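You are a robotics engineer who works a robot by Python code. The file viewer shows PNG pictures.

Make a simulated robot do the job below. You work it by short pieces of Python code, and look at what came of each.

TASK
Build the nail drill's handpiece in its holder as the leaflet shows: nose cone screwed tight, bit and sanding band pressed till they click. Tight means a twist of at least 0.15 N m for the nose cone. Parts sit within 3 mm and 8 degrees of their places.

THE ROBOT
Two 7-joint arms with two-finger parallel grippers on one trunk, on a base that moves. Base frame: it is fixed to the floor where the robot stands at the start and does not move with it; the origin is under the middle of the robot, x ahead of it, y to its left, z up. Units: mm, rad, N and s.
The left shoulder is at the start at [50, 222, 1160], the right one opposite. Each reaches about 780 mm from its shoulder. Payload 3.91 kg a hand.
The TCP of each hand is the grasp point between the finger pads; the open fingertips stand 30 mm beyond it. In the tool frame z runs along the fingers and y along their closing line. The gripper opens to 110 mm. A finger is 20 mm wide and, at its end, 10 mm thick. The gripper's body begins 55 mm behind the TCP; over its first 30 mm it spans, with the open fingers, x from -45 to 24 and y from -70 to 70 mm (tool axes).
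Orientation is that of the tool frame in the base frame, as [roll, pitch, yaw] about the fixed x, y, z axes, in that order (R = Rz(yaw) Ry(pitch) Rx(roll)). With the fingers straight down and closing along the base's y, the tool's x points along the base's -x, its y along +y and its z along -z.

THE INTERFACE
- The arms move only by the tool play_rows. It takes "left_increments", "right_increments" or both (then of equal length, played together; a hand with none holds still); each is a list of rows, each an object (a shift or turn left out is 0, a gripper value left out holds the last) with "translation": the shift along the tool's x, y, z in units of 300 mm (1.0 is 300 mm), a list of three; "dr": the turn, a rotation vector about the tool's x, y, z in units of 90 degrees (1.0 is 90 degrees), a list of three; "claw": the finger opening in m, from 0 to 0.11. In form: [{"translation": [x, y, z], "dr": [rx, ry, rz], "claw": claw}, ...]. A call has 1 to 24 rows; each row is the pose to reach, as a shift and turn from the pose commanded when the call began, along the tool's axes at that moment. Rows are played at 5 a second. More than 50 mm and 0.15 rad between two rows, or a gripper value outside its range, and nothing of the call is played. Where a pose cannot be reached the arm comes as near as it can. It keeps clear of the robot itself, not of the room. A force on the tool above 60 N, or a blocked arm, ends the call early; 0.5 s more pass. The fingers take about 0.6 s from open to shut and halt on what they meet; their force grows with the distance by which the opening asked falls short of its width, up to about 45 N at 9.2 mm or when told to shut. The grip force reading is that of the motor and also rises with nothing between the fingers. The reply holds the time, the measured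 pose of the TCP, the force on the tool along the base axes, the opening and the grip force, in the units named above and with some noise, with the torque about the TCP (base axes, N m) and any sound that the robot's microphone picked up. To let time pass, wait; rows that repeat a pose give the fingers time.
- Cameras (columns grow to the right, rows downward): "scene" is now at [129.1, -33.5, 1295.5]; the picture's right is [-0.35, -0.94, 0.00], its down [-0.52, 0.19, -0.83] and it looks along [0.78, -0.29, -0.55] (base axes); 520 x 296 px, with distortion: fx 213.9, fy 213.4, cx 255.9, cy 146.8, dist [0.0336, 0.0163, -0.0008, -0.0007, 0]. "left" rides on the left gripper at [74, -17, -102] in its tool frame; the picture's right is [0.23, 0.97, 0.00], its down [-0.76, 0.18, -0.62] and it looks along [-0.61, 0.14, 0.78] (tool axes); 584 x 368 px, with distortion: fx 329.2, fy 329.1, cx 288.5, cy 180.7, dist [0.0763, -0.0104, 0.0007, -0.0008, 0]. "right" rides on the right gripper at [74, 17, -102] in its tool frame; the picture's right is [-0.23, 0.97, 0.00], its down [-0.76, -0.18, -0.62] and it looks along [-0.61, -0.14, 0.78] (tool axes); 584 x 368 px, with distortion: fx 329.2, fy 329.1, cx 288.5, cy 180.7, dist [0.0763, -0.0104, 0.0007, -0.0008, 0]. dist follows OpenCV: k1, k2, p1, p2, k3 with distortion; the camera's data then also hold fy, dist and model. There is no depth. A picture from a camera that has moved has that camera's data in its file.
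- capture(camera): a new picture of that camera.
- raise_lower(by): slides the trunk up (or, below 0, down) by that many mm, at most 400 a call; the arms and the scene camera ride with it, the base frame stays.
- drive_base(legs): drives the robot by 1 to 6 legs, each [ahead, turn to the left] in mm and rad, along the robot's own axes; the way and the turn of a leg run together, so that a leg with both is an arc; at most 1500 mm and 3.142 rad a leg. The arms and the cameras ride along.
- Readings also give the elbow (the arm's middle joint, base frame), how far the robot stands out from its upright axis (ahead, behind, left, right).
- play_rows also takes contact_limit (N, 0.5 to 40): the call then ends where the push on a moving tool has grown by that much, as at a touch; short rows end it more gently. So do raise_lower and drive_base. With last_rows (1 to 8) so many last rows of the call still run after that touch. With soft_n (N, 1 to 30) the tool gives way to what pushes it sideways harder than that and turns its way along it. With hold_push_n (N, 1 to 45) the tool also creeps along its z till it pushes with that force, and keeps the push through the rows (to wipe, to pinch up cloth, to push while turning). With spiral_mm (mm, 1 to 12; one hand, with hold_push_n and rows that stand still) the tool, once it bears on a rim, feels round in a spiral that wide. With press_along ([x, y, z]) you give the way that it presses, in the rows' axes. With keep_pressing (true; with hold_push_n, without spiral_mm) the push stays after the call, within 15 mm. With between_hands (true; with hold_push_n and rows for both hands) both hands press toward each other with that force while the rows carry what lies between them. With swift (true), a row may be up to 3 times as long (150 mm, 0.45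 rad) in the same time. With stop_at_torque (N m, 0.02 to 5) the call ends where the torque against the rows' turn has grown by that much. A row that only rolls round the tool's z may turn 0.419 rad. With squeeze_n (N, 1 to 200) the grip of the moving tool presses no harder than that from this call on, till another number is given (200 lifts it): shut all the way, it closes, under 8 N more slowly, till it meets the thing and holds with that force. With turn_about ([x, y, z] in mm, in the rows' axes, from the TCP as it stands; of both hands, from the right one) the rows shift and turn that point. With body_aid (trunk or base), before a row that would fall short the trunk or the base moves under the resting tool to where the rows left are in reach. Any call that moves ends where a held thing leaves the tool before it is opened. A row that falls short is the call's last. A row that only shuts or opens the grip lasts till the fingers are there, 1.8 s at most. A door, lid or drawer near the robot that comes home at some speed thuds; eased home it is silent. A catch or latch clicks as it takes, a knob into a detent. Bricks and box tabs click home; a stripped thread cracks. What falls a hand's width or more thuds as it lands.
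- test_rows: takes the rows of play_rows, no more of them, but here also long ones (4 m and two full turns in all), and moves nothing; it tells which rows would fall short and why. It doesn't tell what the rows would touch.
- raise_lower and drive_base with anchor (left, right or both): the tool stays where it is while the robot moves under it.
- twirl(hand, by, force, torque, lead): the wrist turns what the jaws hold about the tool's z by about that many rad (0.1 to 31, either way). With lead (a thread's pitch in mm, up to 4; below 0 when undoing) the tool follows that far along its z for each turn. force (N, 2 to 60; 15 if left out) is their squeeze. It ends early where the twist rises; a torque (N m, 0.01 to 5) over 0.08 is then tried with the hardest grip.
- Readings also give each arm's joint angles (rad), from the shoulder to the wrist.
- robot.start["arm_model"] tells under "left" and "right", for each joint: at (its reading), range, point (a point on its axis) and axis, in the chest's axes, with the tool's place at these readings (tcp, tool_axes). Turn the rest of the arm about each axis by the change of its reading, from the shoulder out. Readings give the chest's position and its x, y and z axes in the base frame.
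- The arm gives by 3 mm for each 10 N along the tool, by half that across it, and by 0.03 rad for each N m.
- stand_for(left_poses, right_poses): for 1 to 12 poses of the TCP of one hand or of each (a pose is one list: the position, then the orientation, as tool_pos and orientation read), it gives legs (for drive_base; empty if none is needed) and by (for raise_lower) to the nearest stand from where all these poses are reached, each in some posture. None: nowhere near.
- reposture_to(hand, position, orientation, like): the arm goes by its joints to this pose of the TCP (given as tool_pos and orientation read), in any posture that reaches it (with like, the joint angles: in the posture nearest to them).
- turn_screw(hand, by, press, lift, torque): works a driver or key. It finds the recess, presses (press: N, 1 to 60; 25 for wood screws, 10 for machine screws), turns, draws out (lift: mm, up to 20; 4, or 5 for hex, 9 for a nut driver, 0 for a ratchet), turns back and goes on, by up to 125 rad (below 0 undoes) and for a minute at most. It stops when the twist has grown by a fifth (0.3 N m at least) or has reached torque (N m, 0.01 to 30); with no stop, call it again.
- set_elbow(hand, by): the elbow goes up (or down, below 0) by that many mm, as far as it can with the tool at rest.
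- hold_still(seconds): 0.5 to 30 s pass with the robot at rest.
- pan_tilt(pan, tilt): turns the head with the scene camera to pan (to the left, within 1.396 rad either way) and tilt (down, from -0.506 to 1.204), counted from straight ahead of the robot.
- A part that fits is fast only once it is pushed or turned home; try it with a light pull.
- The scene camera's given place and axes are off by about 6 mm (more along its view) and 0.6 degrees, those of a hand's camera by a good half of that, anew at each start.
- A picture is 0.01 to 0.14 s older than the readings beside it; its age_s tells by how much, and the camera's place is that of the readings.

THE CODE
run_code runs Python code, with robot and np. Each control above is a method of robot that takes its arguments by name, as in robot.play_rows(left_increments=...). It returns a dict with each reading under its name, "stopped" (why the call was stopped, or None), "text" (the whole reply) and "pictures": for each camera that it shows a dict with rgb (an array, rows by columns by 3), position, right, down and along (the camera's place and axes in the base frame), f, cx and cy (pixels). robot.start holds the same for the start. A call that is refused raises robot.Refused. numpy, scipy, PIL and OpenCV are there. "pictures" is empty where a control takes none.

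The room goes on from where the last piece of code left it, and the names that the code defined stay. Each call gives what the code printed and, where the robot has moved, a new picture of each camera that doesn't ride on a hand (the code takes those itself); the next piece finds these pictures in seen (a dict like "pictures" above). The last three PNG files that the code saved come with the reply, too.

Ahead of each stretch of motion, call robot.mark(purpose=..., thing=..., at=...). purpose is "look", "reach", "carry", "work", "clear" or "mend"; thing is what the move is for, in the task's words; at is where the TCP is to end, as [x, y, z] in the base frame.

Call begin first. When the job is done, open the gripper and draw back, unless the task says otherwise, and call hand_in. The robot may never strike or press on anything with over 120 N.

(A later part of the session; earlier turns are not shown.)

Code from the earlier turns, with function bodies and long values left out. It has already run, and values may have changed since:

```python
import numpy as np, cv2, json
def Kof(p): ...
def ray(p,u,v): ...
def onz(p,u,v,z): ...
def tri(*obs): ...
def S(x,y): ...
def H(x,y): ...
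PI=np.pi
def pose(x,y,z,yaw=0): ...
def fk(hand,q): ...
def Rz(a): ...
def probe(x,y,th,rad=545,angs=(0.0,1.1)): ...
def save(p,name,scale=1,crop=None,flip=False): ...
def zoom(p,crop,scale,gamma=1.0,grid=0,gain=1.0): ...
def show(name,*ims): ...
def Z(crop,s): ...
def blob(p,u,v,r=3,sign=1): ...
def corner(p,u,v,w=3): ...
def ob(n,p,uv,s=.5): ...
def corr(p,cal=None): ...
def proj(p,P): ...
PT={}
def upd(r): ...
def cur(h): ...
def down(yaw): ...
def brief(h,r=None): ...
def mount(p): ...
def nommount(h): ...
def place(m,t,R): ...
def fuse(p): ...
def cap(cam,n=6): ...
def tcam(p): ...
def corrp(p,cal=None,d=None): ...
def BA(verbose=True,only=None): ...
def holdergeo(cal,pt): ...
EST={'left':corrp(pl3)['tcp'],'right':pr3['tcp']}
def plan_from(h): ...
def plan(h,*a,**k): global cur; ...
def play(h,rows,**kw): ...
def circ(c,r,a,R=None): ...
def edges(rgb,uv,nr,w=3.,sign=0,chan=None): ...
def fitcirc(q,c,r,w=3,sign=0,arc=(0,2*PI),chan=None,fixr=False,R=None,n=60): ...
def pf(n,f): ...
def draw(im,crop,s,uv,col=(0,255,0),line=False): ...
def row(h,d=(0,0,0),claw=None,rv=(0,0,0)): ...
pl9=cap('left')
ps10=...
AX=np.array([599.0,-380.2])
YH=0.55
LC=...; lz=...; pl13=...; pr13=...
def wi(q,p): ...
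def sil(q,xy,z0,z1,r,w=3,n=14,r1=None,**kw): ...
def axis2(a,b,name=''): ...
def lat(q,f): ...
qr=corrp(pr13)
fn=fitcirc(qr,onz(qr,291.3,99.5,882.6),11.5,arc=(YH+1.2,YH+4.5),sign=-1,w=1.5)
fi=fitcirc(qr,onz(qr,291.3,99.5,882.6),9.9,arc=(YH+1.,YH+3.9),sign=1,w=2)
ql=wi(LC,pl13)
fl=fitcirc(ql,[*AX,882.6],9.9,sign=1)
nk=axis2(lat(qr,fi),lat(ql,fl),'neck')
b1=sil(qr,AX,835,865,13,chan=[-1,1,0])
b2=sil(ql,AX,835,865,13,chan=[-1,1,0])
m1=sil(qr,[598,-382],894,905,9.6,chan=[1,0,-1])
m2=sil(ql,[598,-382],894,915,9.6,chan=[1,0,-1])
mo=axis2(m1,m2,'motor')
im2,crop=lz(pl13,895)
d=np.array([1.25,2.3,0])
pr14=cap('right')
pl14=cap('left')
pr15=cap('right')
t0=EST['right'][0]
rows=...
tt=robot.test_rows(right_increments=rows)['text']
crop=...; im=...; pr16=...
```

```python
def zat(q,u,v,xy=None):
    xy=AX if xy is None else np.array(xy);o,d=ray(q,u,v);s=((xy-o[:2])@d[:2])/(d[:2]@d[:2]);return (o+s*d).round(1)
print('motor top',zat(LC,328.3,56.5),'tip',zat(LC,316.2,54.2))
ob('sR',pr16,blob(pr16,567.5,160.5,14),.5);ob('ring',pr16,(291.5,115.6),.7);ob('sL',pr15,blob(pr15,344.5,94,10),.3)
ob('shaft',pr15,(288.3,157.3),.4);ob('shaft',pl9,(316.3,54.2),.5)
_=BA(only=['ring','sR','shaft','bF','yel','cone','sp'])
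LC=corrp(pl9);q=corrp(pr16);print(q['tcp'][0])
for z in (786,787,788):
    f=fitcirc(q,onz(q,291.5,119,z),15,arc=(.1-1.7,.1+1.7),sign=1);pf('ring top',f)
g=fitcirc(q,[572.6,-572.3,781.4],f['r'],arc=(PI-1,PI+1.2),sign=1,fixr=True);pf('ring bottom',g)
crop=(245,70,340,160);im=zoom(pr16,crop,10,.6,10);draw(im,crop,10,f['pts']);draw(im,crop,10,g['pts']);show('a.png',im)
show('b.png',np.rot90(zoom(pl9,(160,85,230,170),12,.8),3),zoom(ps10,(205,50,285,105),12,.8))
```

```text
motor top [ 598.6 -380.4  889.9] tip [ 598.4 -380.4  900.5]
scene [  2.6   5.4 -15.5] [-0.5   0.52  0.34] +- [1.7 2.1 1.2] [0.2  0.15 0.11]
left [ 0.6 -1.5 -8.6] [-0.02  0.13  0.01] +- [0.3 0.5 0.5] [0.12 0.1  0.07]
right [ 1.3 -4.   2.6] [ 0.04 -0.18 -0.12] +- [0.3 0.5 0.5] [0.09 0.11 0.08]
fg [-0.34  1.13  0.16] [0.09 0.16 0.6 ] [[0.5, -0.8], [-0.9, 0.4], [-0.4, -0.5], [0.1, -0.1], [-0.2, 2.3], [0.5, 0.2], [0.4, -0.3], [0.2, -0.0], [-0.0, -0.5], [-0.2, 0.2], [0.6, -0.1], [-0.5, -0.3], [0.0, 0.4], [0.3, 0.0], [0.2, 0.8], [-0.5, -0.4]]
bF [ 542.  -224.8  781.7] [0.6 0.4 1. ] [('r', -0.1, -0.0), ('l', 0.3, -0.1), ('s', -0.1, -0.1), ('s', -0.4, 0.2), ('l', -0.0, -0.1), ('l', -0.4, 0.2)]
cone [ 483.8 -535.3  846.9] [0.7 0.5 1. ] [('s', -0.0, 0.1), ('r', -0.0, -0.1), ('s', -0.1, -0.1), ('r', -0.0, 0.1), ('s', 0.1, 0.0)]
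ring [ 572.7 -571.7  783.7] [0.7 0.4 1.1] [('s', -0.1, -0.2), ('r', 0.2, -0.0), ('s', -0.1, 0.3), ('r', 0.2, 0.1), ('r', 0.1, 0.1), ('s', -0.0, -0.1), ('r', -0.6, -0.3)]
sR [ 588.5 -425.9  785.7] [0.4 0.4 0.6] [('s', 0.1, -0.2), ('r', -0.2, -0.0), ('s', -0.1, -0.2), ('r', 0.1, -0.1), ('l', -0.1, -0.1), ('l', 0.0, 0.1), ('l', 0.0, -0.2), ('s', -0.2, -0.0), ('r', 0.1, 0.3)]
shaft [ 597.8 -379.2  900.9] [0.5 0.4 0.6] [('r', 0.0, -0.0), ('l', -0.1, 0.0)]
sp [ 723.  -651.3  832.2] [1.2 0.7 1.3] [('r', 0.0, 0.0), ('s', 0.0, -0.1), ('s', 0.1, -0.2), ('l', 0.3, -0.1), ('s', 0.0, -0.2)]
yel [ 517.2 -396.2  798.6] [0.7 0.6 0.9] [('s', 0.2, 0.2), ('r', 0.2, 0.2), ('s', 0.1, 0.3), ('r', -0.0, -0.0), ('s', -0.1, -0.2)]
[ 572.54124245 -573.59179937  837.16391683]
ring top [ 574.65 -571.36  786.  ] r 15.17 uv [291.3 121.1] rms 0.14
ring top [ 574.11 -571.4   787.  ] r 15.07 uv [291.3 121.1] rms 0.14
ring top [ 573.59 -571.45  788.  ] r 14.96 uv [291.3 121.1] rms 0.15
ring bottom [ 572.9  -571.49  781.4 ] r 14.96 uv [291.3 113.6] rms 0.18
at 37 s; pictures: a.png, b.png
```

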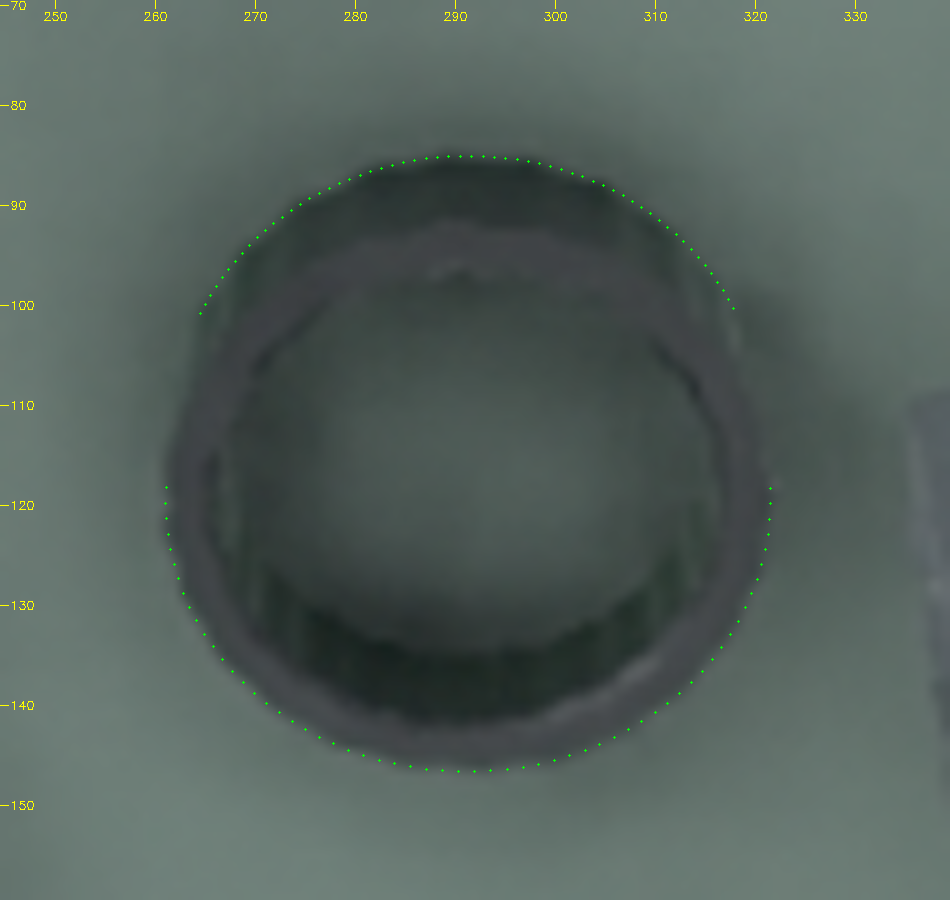

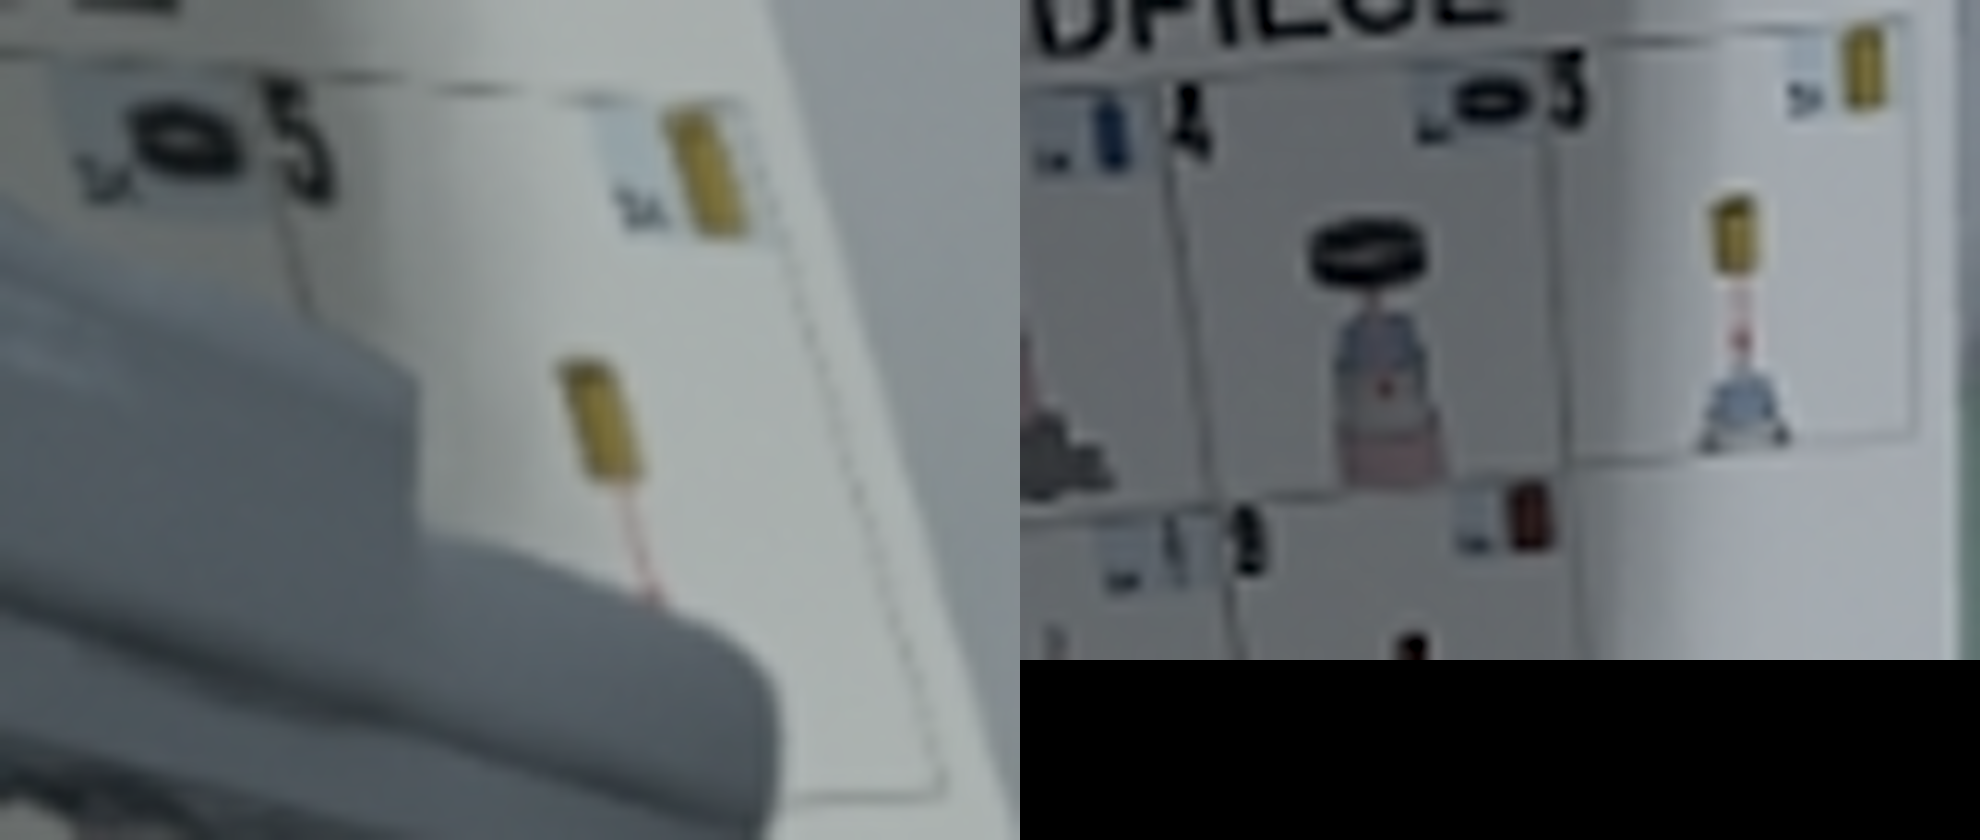

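```python
EST['right']=(corrp(pr16)['tcp'][0],EST['right'][1])
rows=plan('right',[[572.9,-571.7,825],[572.9,-571.7,813.2]],claw=38,step=20)
r=play('right',rows)
pr17=cap('right');q=corrp(pr17);f=fitcirc(q,[572.9,-571.5,789.3],14.9,arc=(.1-1.5,.1+1.5),sign=1,w=4);pf('ring top',f)
off=q['tcp'][1].inv().apply(f['c']-q['tcp'][0]);print(off)
if np.abs(off[:2]).max()<2.5 and abs(r['right_ft_force'][2])<4:
    r=play('right',[row('right',claw=0)],squeeze_n=16)
    if 26<r['right_finger_gap']<32:
        t0=EST['right'][0];AX=np.array([598.6,-379.9])
        rows=plan('right',[t0+[0,0,40],[589,-450,950],[*AX,956],[*AX,937]],down(YH),rspan=(.1,.8),blend=16)
        tt=robot.test_rows(right_increments=rows)['text'];print(len(rows),tt)
        robot.mark(purpose='carry',thing='black ring onto the neck of the body',at=[*AX,899])
        r=play('right',rows)
pr18=cap('right');pl18=cap('left')
im,crop=lz(pl18,900);show('a.png',zoom(pr18,(220,60,360,200),6,.7,10),im)
```

```text
t 38.4 stop None pos [574.2, -571.6, 811.5] ori [3.141, 0.0, -2.842] F [0.5, -0.7, 0.5] T [0.01, 0.0, -0.01] gap 38.1 grip 0.1 q [0.756, 1.021, -1.379, 1.906, -2.147, 1.237, -2.429]
  >> ["right joints allow a turn about the tool's z of: [6.109, -0.524]"]
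  meas-est [ 1.3  0.1 -1.8] [ 0.0006  0.0002 -0.0004]
ring top [ 572.78 -570.92  789.3 ] r 14.63 uv [287.7 145.6] rms 0.17
[ 1.51311113  0.72494476 22.3343229 ]
t 39.7 stop None pos [574.1, -571.6, 811.6] ori [3.141, 0.0, -2.842] F [0.3, -0.5, 0.0] T [-0.02, 0.01, 0.0] gap 28.7 grip 13.0 q [0.756, 1.021, -1.379, 1.906, -2.147, 1.237, -2.429]
  >> ['left_mean force: [0.02, 0.19, 0.02]', 'right_mean force: [-0.06, 0.14, 0.16]', "right joints allow a turn about the tool's z of: [6.109, -0.524]"]
  meas-est [ 1.2  0.1 -1.7] [ 0.0006  0.0002 -0.0004]
9 every row is in reach
t 41.9 stop None pos [599.8, -379.0, 935.7] ori [-3.14, -0.002, -2.597] F [0.5, -0.1, 0.6] T [-0.02, -0.02, 0.01] gap 28.7 grip 12.6 q [1.077, 0.471, -1.349, 1.864, -1.993, 1.681, -2.293]
  >> ["right joints allow a turn about the tool's z of: [5.411, -0.698]"]
  meas-est [ 1.2  0.9 -1.3] [-0.0024  0.0009 -0.0054]
at 42 s; pictures: scene, a.png
```

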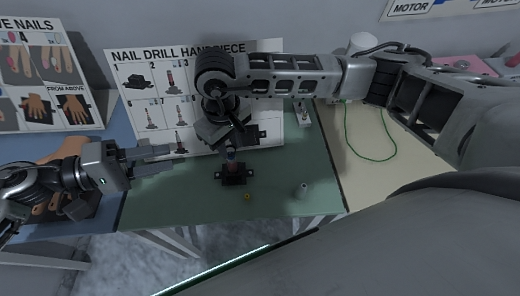

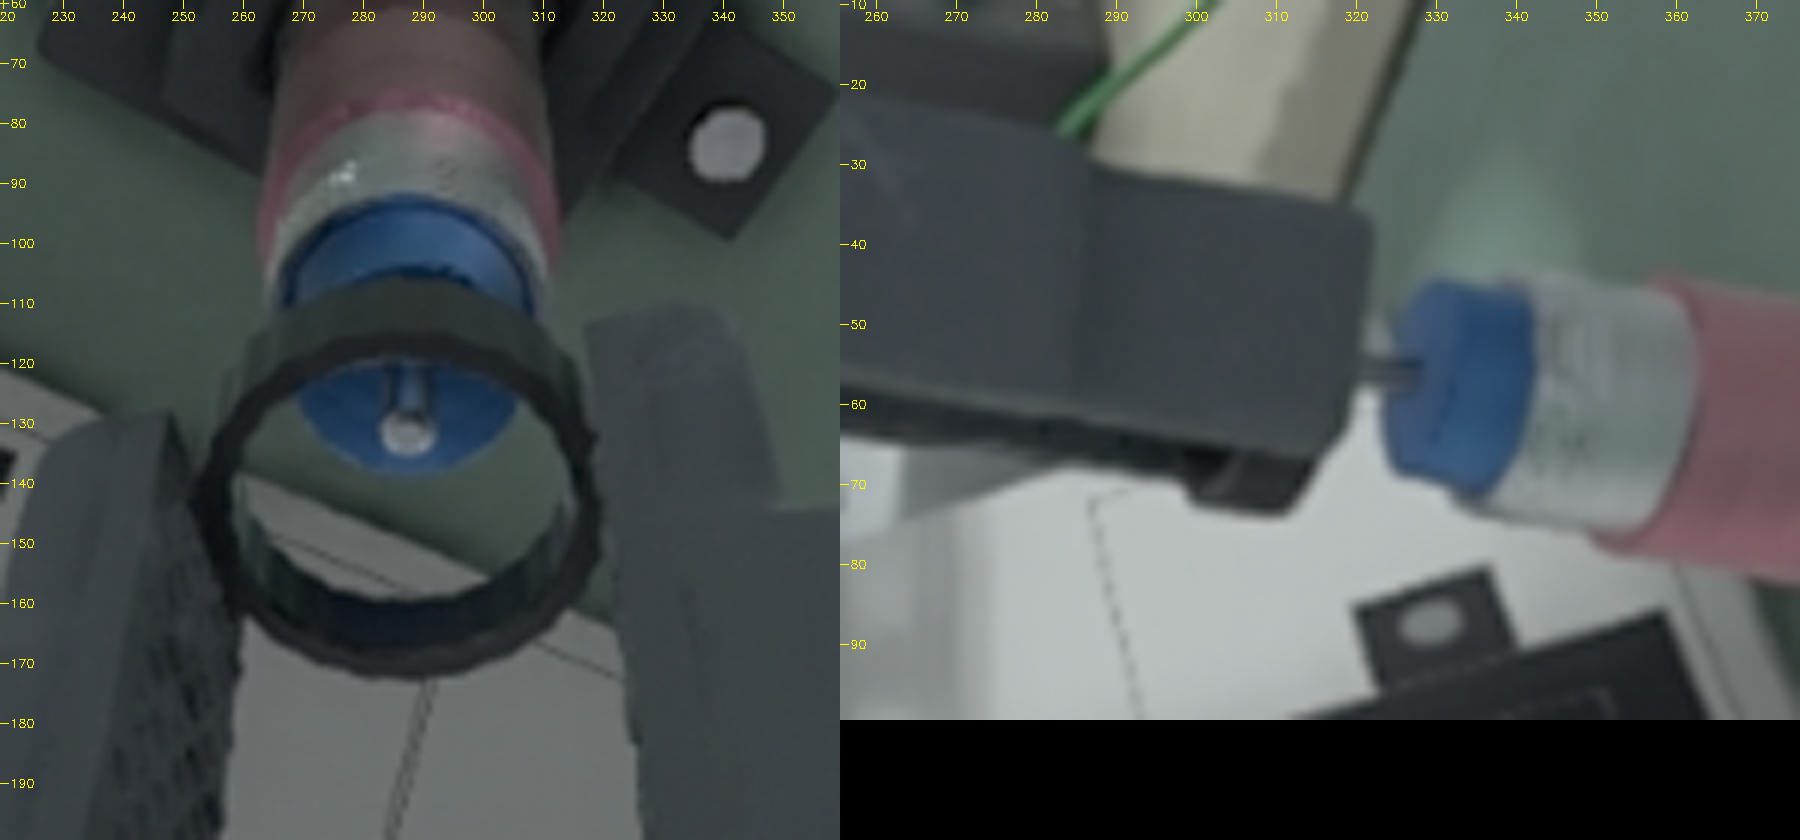

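```python
qr=corrp(pr18);t,R=qr['tcp'];print(t);ql=wi(LC,pl18)
f=fitcirc(qr,onz(qr,286,145,t[2]-22.3),14.7,arc=(YH-.23-1.,YH-.23+1.),sign=1,fixr=True);pf('ring top far',f)
g=fitcirc(qr,[*f['c'][:2],t[2]-30.0],14.7,arc=(YH-.23+PI-1.,YH-.23+PI+1.),sign=1,fixr=True);pf('ring bottom near',g)
h=fitcirc(qr,[*f['c'][:2],t[2]-30.0],12.3,arc=(YH-.23-1.4,YH-.23+1.4),sign=-1);pf('ring inner bottom far',h)
m=fitcirc(qr,[*AX,882.7],9.9,arc=(YH-.23+PI-1.5,YH-.23+PI+1.5),sign=1,fixr=True);pf('neck',m)
print('shaft',onz(qr,287.6,131.6,900.7))
b2=sil(ql,AX,835,865,13,chan=[-1,1,0]);b3=sil(ql,AX,884,889.5,9.4,chan=[1,0,-1]);axis2(lat(qr,m),b2,'barrel');axis2(lat(qr,m),b3,'motor')
s=sil(ql,AX,907,913,14.7,sign=1);e=s['e'][:14];P_=np.array([zat(ql,*u) for u in e]);print('ring far edge minus r, minus barrel',(P_[:,:2]@s['n']).mean()-14.7-b2['c'],s['n'])
print('shoulder',zat(ql,353.5,60.5))
```

```text
[ 599.27013172 -378.67716831  935.9050464 ]
ring top far [ 597.61 -379.37  913.61] r 14.7 uv [286.7 145.4] rms 0.18
ring bottom near [ 597.62 -379.38  905.91] r 14.7 uv [286.9 136.1] rms 0.42
ring inner bottom far [ 598.11 -379.25  905.91] r 12.07 uv [286.8 137.1] rms 0.14
neck [ 596.97 -380.    882.7 ] r 9.9 uv [286.5 110.6] rms 0.39
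shaft [ 598.21420088 -378.88070551  900.7       ]
barrel [ 598.69 -379.49] r 9.9 13.32 sd [0.39 0.16 0.07] slope 0 -0.007
motor [ 598.3 -379.6] r 9.9 9.02 sd [0.39 0.   0.07] slope 0 -0.017
ring far edge minus r, minus barrel 0.09523092289668966 [0.92513468 0.37963908]
shoulder [ 598.1 -380.1  867.2]
at 42 s; pictures: none, as the robot has not moved
```

```python
d=np.array([0.1,-0.1,0])
rows=[row('right',d+[0,0,-z]) for z in (4,9,14,19,23,27,31,34,37,39,41,43)]
r=play('right',rows,contact_limit=4)
pr19=cap('right');pl19=cap('left')
im,crop=lz(pl19,885);show('a.png',zoom(pr19,(220,70,360,220),6,.7,10),im)
```

```text
t 44.7 stop stopped in row 11 (right hand): the force on the tool changed by as much as was asked; the commanded pose now lies on the row's line, as far along as the tool got pos [599.3, -378.7, 898.1] ori [-3.141, -0.002, -2.597] F [-0.7, 0.2, 0.5] T [0.01, -0.01, 0.01] gap 28.6 grip 12.8 q [1.025, 0.469, -1.4, 1.813, -2.061, 1.6, -2.32]
  >> ["right joints allow a turn about the tool's z of: [5.585, -0.698]", "stopped in row 11 (right hand): the force on the tool changed by as much as was asked; the commanded pose now lies on the row's line, as far along as the tool got"]
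  meas-est [0. 0. 0.] [0. 0. 0.]
at 45 s; pictures: scene, a.png
```

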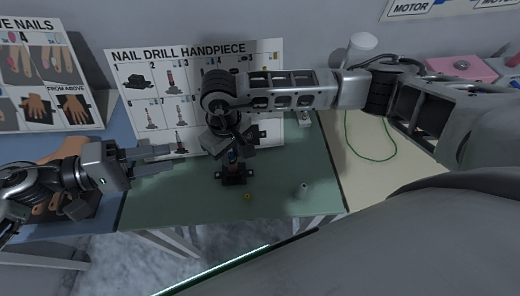

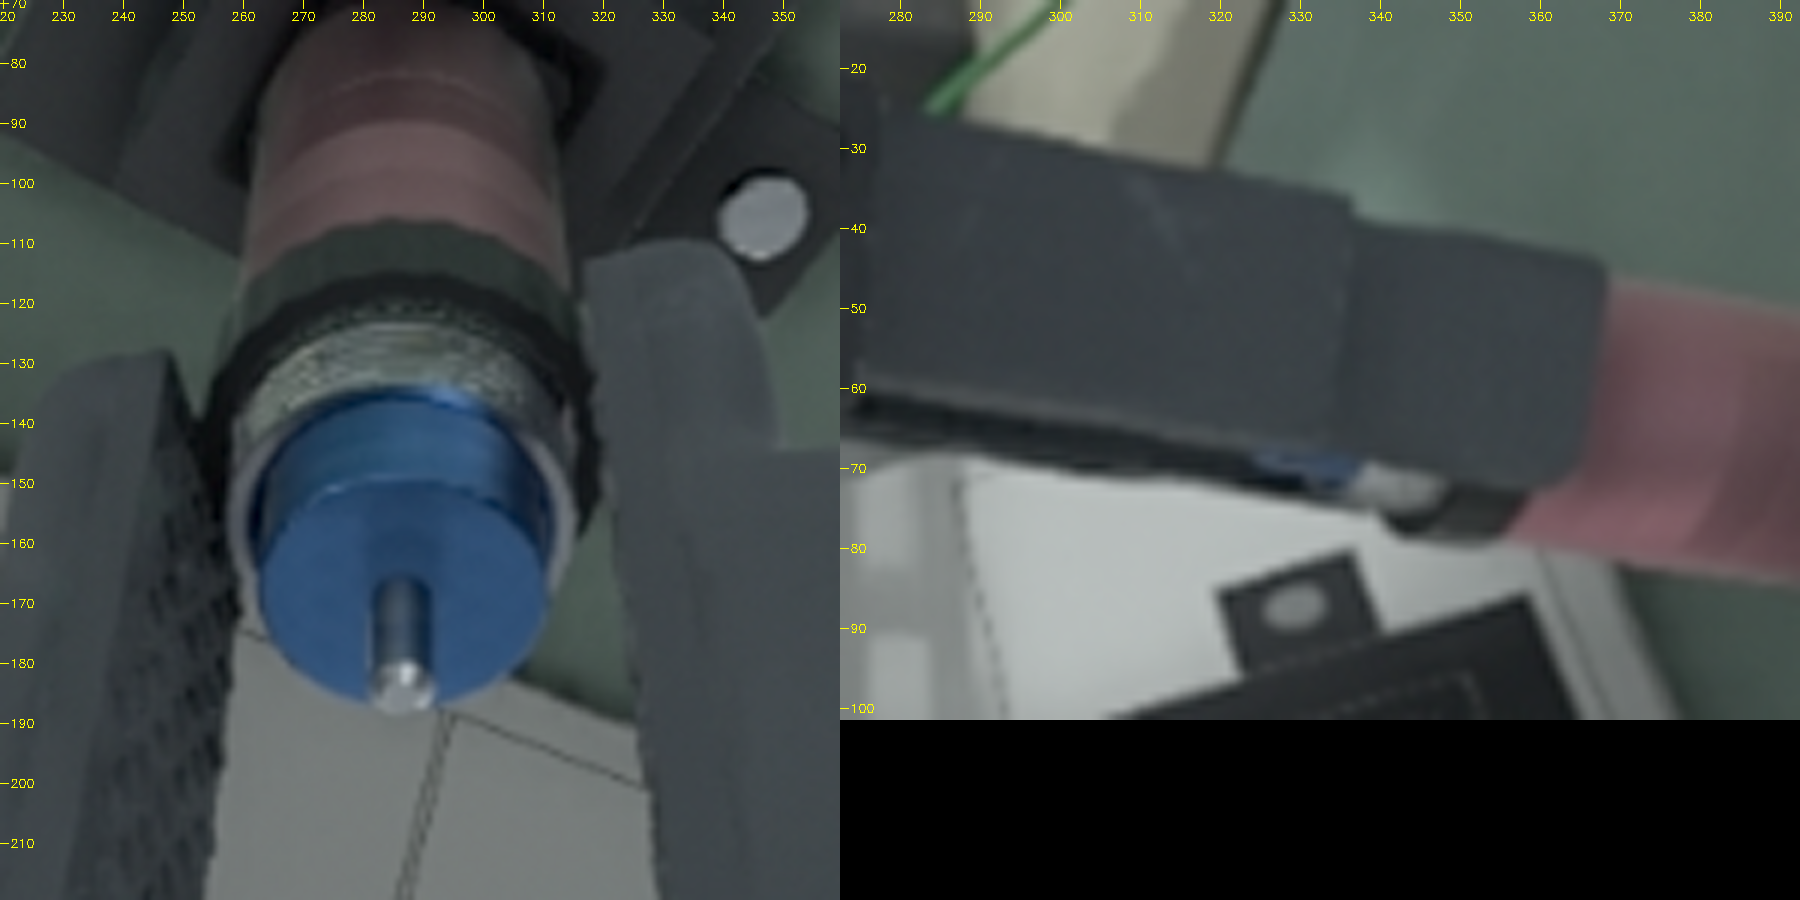

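```python
EST['right']=(pr19['tcp'][0],down(YH))
robot.mark(purpose='clear',thing='black ring',at=[*AX,945])
r=play('right',[row('right',claw=42)])
robot.mark(purpose='reach',thing='yellow coupling',at=[517.2,-396.2,821])
t0=EST['right'][0]
rows=plan('right',[t0+[0,0,54],[517.2,-396.2,945],[517.2,-396.2,845]],down(0.3),claw=26,rspan=(.2,.7),cspan=(.45,.9),blend=24)
tt=robot.test_rows(right_increments=rows)['text'];print(len(rows),tt)
if 'every row' in tt:
    r=play('right',rows)
    pr20=cap('right');pl20=cap('left')
    im,crop=lz(pl20,885);show('a.png',zoom(pr20,(220,70,360,220),6,.7,10),im)
    show('b.png',np.rot90(zoom(pl20,(150,0,584,200),3,.7),3))
```

```text
t 45.2 stop None pos [599.3, -378.7, 898.1] ori [-3.141, -0.002, -2.597] F [0.2, 0.0, 0.0] T [-0.03, 0.0, -0.02] gap 41.5 grip 0.1 q [1.025, 0.469, -1.4, 1.813, -2.061, 1.6, -2.32]
  >> ['left_mean force: [-0.01, -0.17, -0.06]', 'right_mean force: [0.28, -0.63, -0.18]', "right joints allow a turn about the tool's z of: [5.585, -0.698]"]
  meas-est [ 0.4  0.3 -0.1] [-0.0015  0.0014 -0.0054]
8 every row is in reach
t 47.3 stop None pos [517.6, -396.8, 845.7] ori [-3.139, 0.001, -2.844] F [-0.2, 0.2, 0.7] T [0.0, 0.01, 0.03] gap 25.6 grip 0.2 q [0.84, 0.555, -1.496, 2.011, -2.265, 1.548, -1.927]
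  >> ["right joints allow a turn about the tool's z of: [5.411, -1.571]"]
  meas-est [ 0.4 -0.6  0.7] [-0.0022 -0.0017 -0.0024]
at 47 s; pictures: scene, a.png, b.png
```

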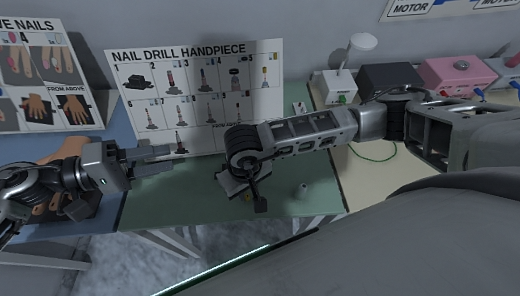

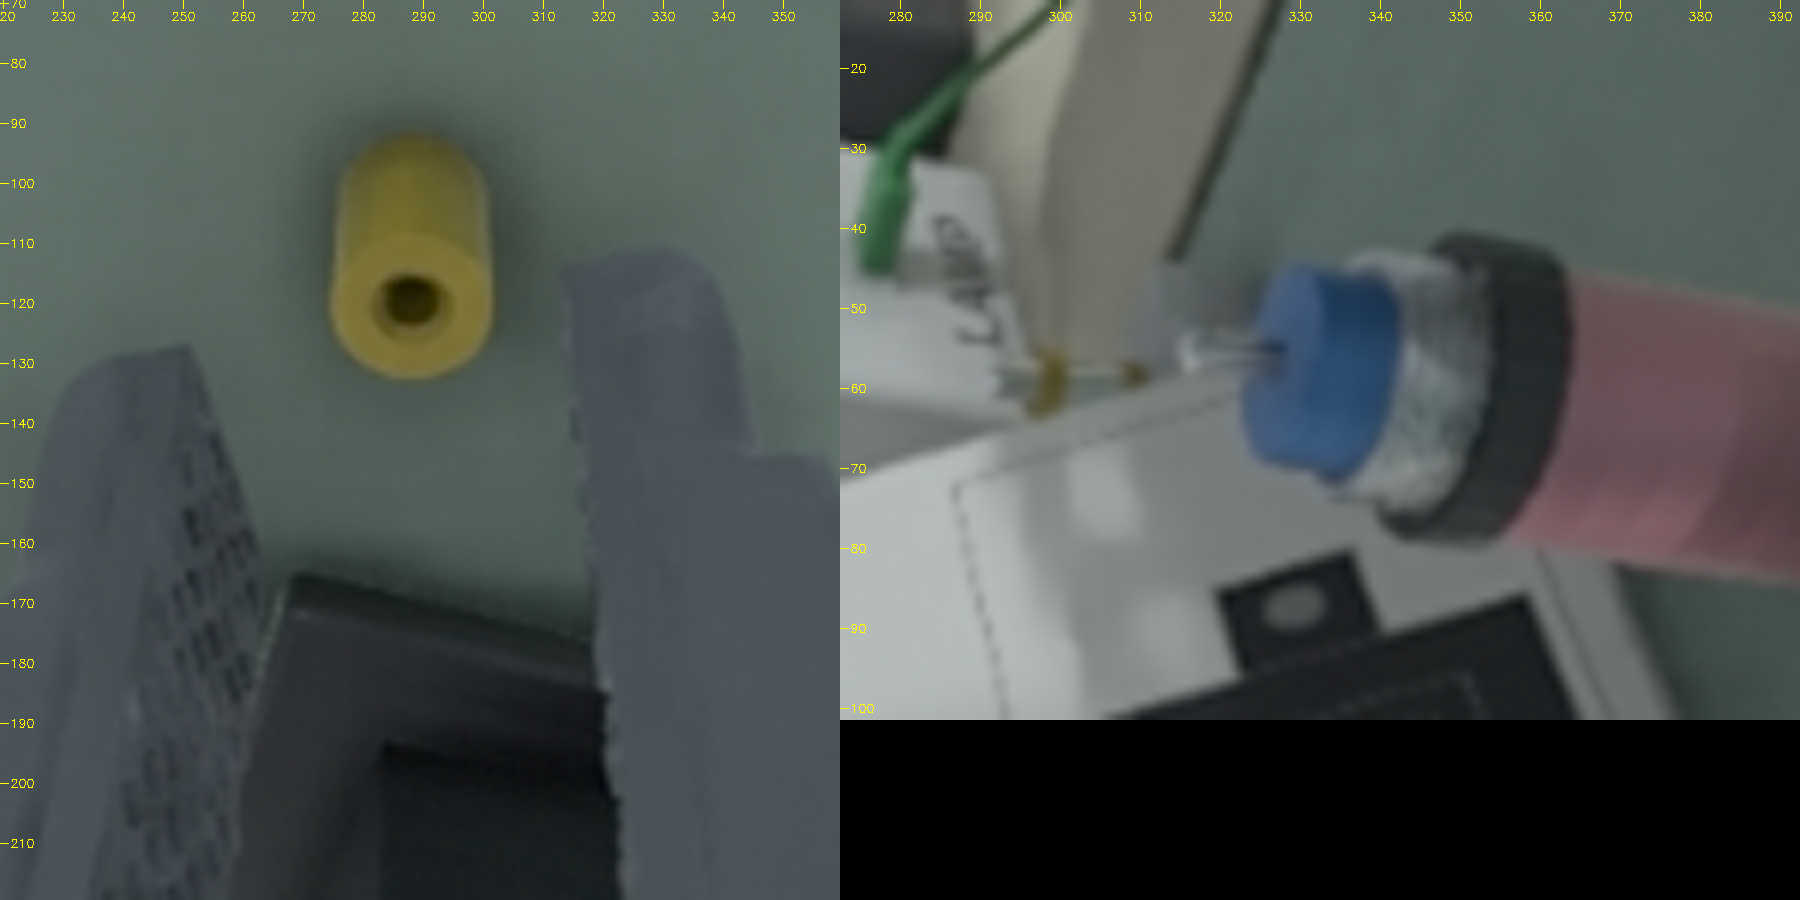

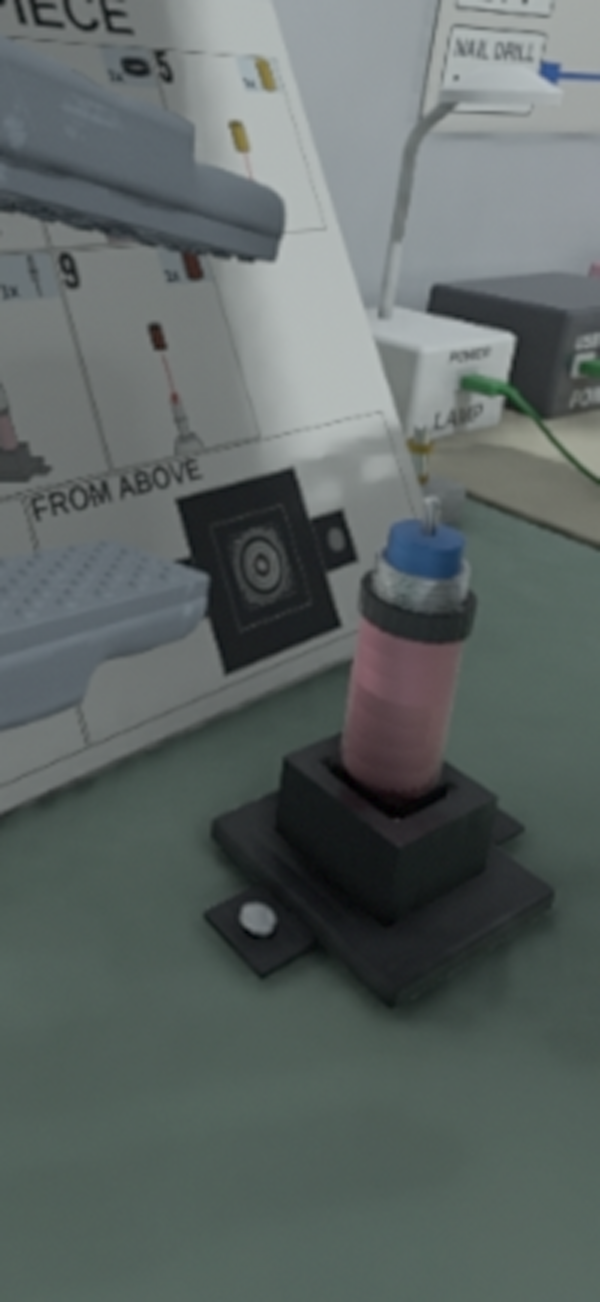

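```python
YC=[-1,-1,2]
q=corrp(pr20);f=fitcirc(q,onz(q,288,120.7,798.6),6.3,arc=(.07-1.7,.07+1.7),chan=YC);pf('top',f)
ob('yel',pr20,f['uv'],.3);_=BA(only=['yel','cone','sp'])
q=corrp(pr20);f=fitcirc(q,PT['yel'],6.3,arc=(.07-1.7,.07+1.7),chan=YC);pf('top',f)
g=fitcirc(q,[*f['c'][:2],781.5],f['r'],arc=(PI-1,PI+1.1),chan=YC,fixr=True);pf('bot',g);print(q['tcp'][0])
d=np.r_[PT['yel'][:2]-q['tcp'][0][:2],0];dz=PT['yel'][2]+21.5-q['tcp'][0][2];print(d,dz)
rows=[row('right',d+[0,0,dz*k],claw=c) for k,c in ((.3,26),(.75,22),(1,22))]
r=play('right',rows)
pr21=cap('right');q=corrp(pr21);f=fitcirc(q,PT['yel'],6.3,arc=(.07-1.7,.07+1.7),chan=YC,w=5);pf('top',f)
print(q['tcp'][1].inv().apply(f['c']-q['tcp'][0]))
show('a.png',draw(zoom(pr21,(230,90,350,190),8,.7,10),(230,90),8,f['pts']))
```

```text
top [ 517.6  -396.13  798.6 ] r 6.53 uv [288.2 120.8] rms 0.02
scene [  2.5   5.3 -15.5] [-0.5   0.52  0.34] +- [1.7 2.1 1.2] [0.2  0.15 0.11]
left [ 0.6 -1.6 -8.6] [-0.03  0.13  0.  ] +- [0.3 0.5 0.5] [0.11 0.09 0.07]
right [ 1.3 -4.   2.6] [ 0.03 -0.17 -0.12] +- [0.3 0.4 0.5] [0.09 0.1  0.07]
fg [-0.34  1.13  0.18] [0.09 0.16 0.6 ] [[0.5, -0.8], [-0.9, 0.3], [-0.4, -0.5], [0.1, -0.1], [-0.2, 2.3], [0.5, 0.2], [0.4, -0.3], [0.2, 0.0], [0.0, -0.4], [-0.2, 0.2], [0.6, -0.1], [-0.5, -0.3], [0.0, 0.4], [0.3, 0.1], [0.2, 0.8], [-0.5, -0.4]]
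cone [ 483.8 -535.3  846.9] [0.7 0.5 1. ] [('s', -0.0, 0.1), ('r', -0.0, -0.1), ('s', -0.1, -0.1), ('r', -0.0, 0.1), ('s', 0.1, 0.0)]
sp [ 723.  -651.3  832.2] [1.2 0.7 1.3] [('r', 0.0, 0.0), ('s', 0.0, -0.1), ('s', 0.1, -0.2), ('l', 0.3, -0.1), ('s', 0.0, -0.2)]
yel [ 517.3 -396.2  798.7] [0.6 0.4 0.9] [('s', 0.2, 0.1), ('r', 0.2, 0.3), ('s', 0.1, 0.3), ('r', -0.0, 0.0), ('s', -0.1, -0.2), ('r', -0.0, -0.0)]
top [ 517.38 -396.16  798.65] r 6.51 uv [288.2 120.8] rms 0.02
bot [ 516.69 -396.34  781.5 ] r 6.51 uv [288.2 103.9] rms 0.18
[ 517.69428405 -396.48325024  845.40383966]
[-0.34858086  0.31725064  0.        ] -25.252600951387535
t 48.2 stop None pos [515.1, -396.3, 820.7] ori [-3.139, 0.001, -2.844] F [0.0, -0.1, 0.1] T [0.01, 0.01, -0.02] gap 21.4 grip 0.0 q [0.808, 0.539, -1.527, 1.951, -2.309, 1.492, -1.941]
  >> ["right joints allow a turn about the tool's z of: [5.411, -1.571]"]
  meas-est [-1.8 -0.4  1. ] [-0.0022 -0.0017 -0.0024]
top [ 518.45 -395.88  798.65] r 6.56 uv [285.1 152.2] rms 0.17
[-1.8593975  -1.24303482 22.93208708]
at 48 s; pictures: scene, a.png
```

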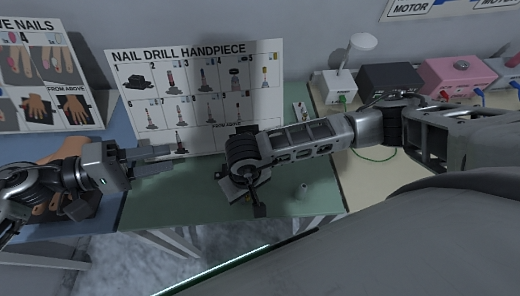

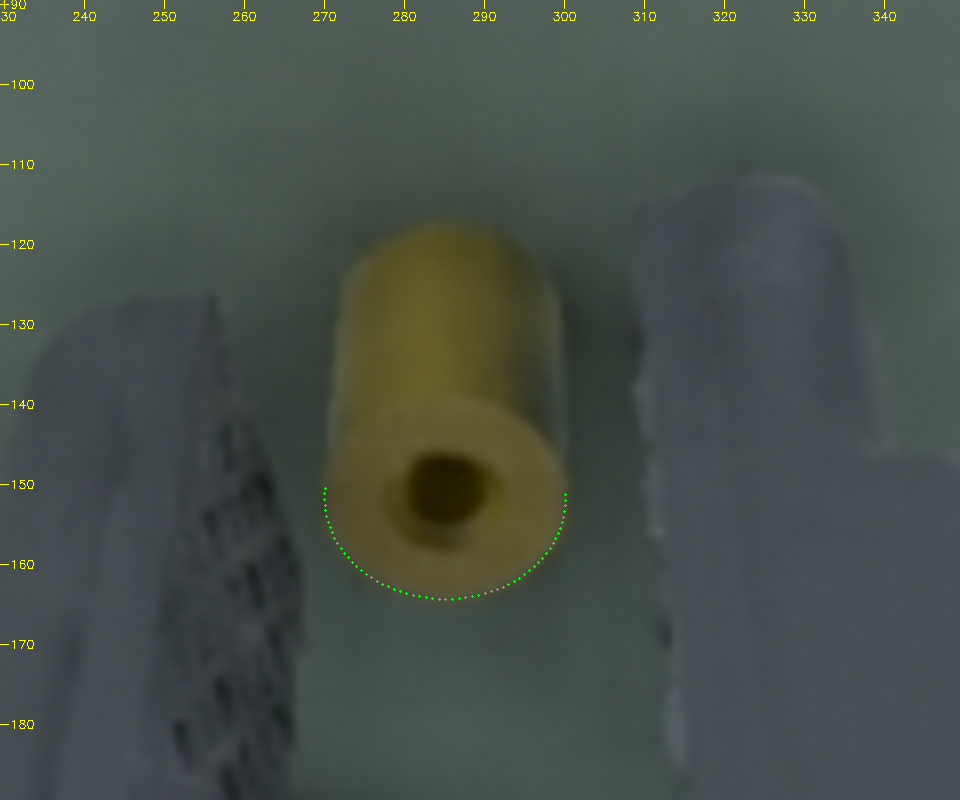

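```python
r=play('right',[row('right',claw=0)],squeeze_n=20)
pr22=cap('right')
if 10<r['right_finger_gap']<14.5:
    t0=EST['right'][0];T=np.array([598.3,-379.6])-np.array([1.2,0.3])
    rows=plan('right',[t0+[0,0,135],[*T,972],[*T,945.5]],down(YH),rspan=(.3,.85),blend=18)
    tt=robot.test_rows(right_increments=rows)['text'];print(len(rows),tt)
    robot.mark(purpose='carry',thing='yellow coupling onto the motor shaft',at=[*T,930])
    r=play('right',rows)
pr23=cap('right');pl23=cap('left')
im,crop=lz(pl23,900,s=12,hw=30,hh=35);print(crop);show('a.png',zoom(pr23,(245,70,330,175),9,.7,10),im)
```

```text
t 48.9 stop None pos [517.1, -395.6, 820.6] ori [-3.139, -0.001, -2.842] F [-0.8, -0.7, -0.3] T [0.03, -0.01, 0.01] gap 11.9 grip 14.6 q [0.81, 0.539, -1.527, 1.948, -2.307, 1.492, -1.944]
  >> ['left_mean force: [-0.18, 0.23, -0.06]', 'right_mean force: [-0.12, 0.21, -0.34]', "right joints allow a turn about the tool's z of: [5.411, -1.571]"]
  meas-est [0.2 0.3 0.9] [-0.0028  0.0002 -0.0004]
8 every row is in reach
t 50.9 stop None pos [598.4, -381.6, 945.1] ori [-3.139, -0.001, -2.596] F [0.1, -0.6, 0.4] T [0.01, -0.01, 0.0] gap 11.9 grip 16.9 q [1.1, 0.485, -1.347, 1.887, -1.97, 1.689, -2.285]
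  >> ["right joints allow a turn about the tool's z of: [5.411, -0.698]"]
  meas-est [ 1.3 -1.7 -0.4] [-0.0027 -0.0005 -0.0044]
(281, 25, 351, 85)
at 51 s; pictures: scene, a.png
```

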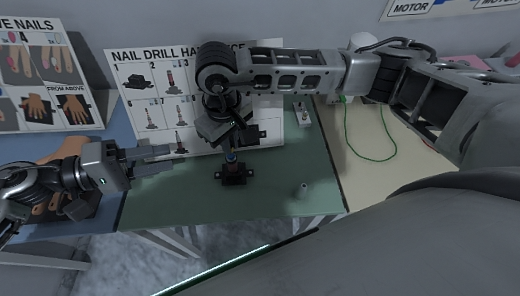

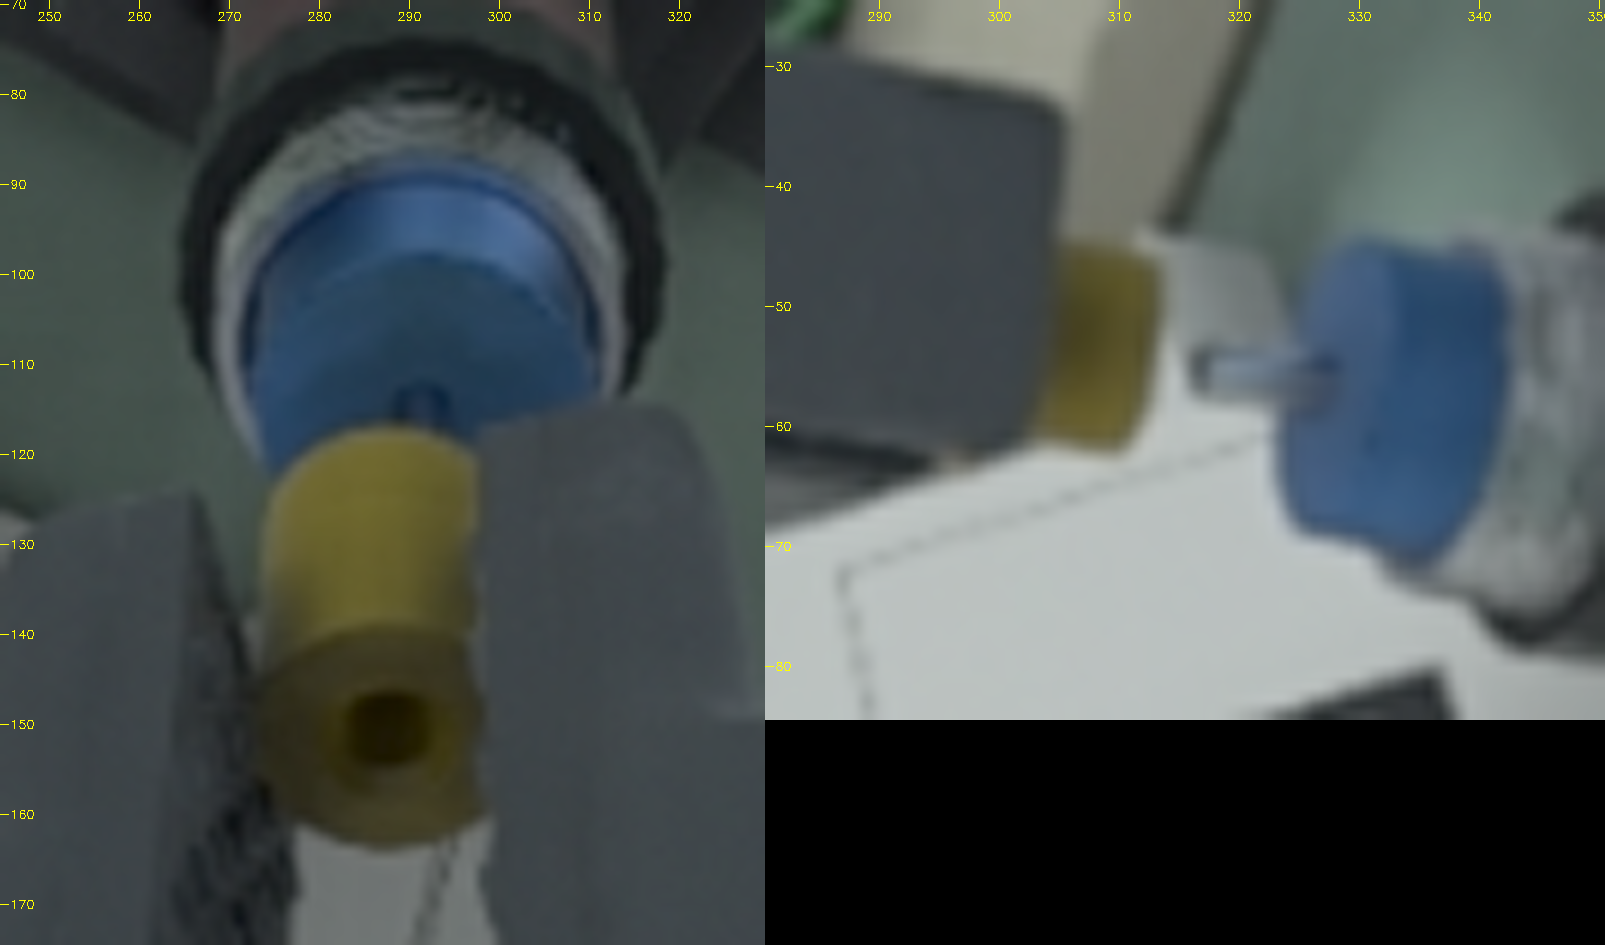

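```python
def latuv(q,u,v,z=None):
    o,d=ray(q,u,v);h=d[:2]/np.linalg.norm(d[:2]);nn=np.array([-h[1],h[0]]);return dict(n=nn,c=nn@o[:2],r=0,sd=[0],e=np.array([[u,v]]))
VA=YH-.227
qr=corrp(pr23);t,R=qr['tcp'];ql=wi(LC,pl23);print(t)
fm=fitcirc(qr,onz(qr,291.6,114.6,890.3),9.2,arc=(VA+PI-1.9,VA+PI+1.5),w=1.5);pf('motor top',fm)
fy=fitcirc(qr,onz(qr,287.5,129.5,t[2]-39.5),6.3,arc=(VA+PI-.8,VA+PI+1.5),chan=YC,fixr=True);pf('cpl bottom',fy)
ft=fitcirc(qr,onz(qr,287.5,151.5,t[2]-22),6.4,arc=(VA-1.,VA+.7),fixr=True);pf('cpl top',ft)
ly=sil(ql,AX,906,909,6.4,chan=YC);lm=sil(ql,AX,884.5,889.5,9.2,chan=[1,0,-1]);ls=sil(ql,AX,894,899,2,w=1.5,sign=1)
a=axis2(lat(qr,fm),lm,'motor');a2=axis2(latuv(qr,291.4,114),ls,'shaft');b=axis2(lat(qr,fy),ly,'cpl');print(a-b,a2-b)
im=zoom(pr23,(245,70,330,175),9,.7,10)
for o in (fm,fy,ft): draw(im,(245,70),9,o['e'])
im2,crop=lz(pl23,900,s=12,hw=30,hh=35)
for o in (ly,lm,ls): draw(im2,crop,12,o['e'])
show('a.png',im,im2)
```

```text
[ 598.21788193 -381.72471337  945.56269172]
motor top [ 600.24 -379.18  890.3 ] r 11.17 uv [291.1 118.2] rms 0.19
cpl bottom [ 598.32 -381.54  906.06] r 6.3 uv [287.7 129.2] rms 0.0
cpl top [ 599.46 -381.07  923.56] r 6.4 uv [287.6 152. ] rms 0.08
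motor [ 598.43 -379.79] r 11.17 9.08 sd [0.19 0.   0.07] slope 0 -0.036
shaft [ 598.69 -379.54] r 0 1.93 sd [0.   0.   0.15] slope 0 -0.068
cpl [ 599.13 -381.29] r 6.3 6.15 sd [0.   0.07 0.14] slope 0 -0.008
[-0.69650234  1.5057289 ] [-0.43629768  1.75262482]
at 51 s; pictures: a.png
```

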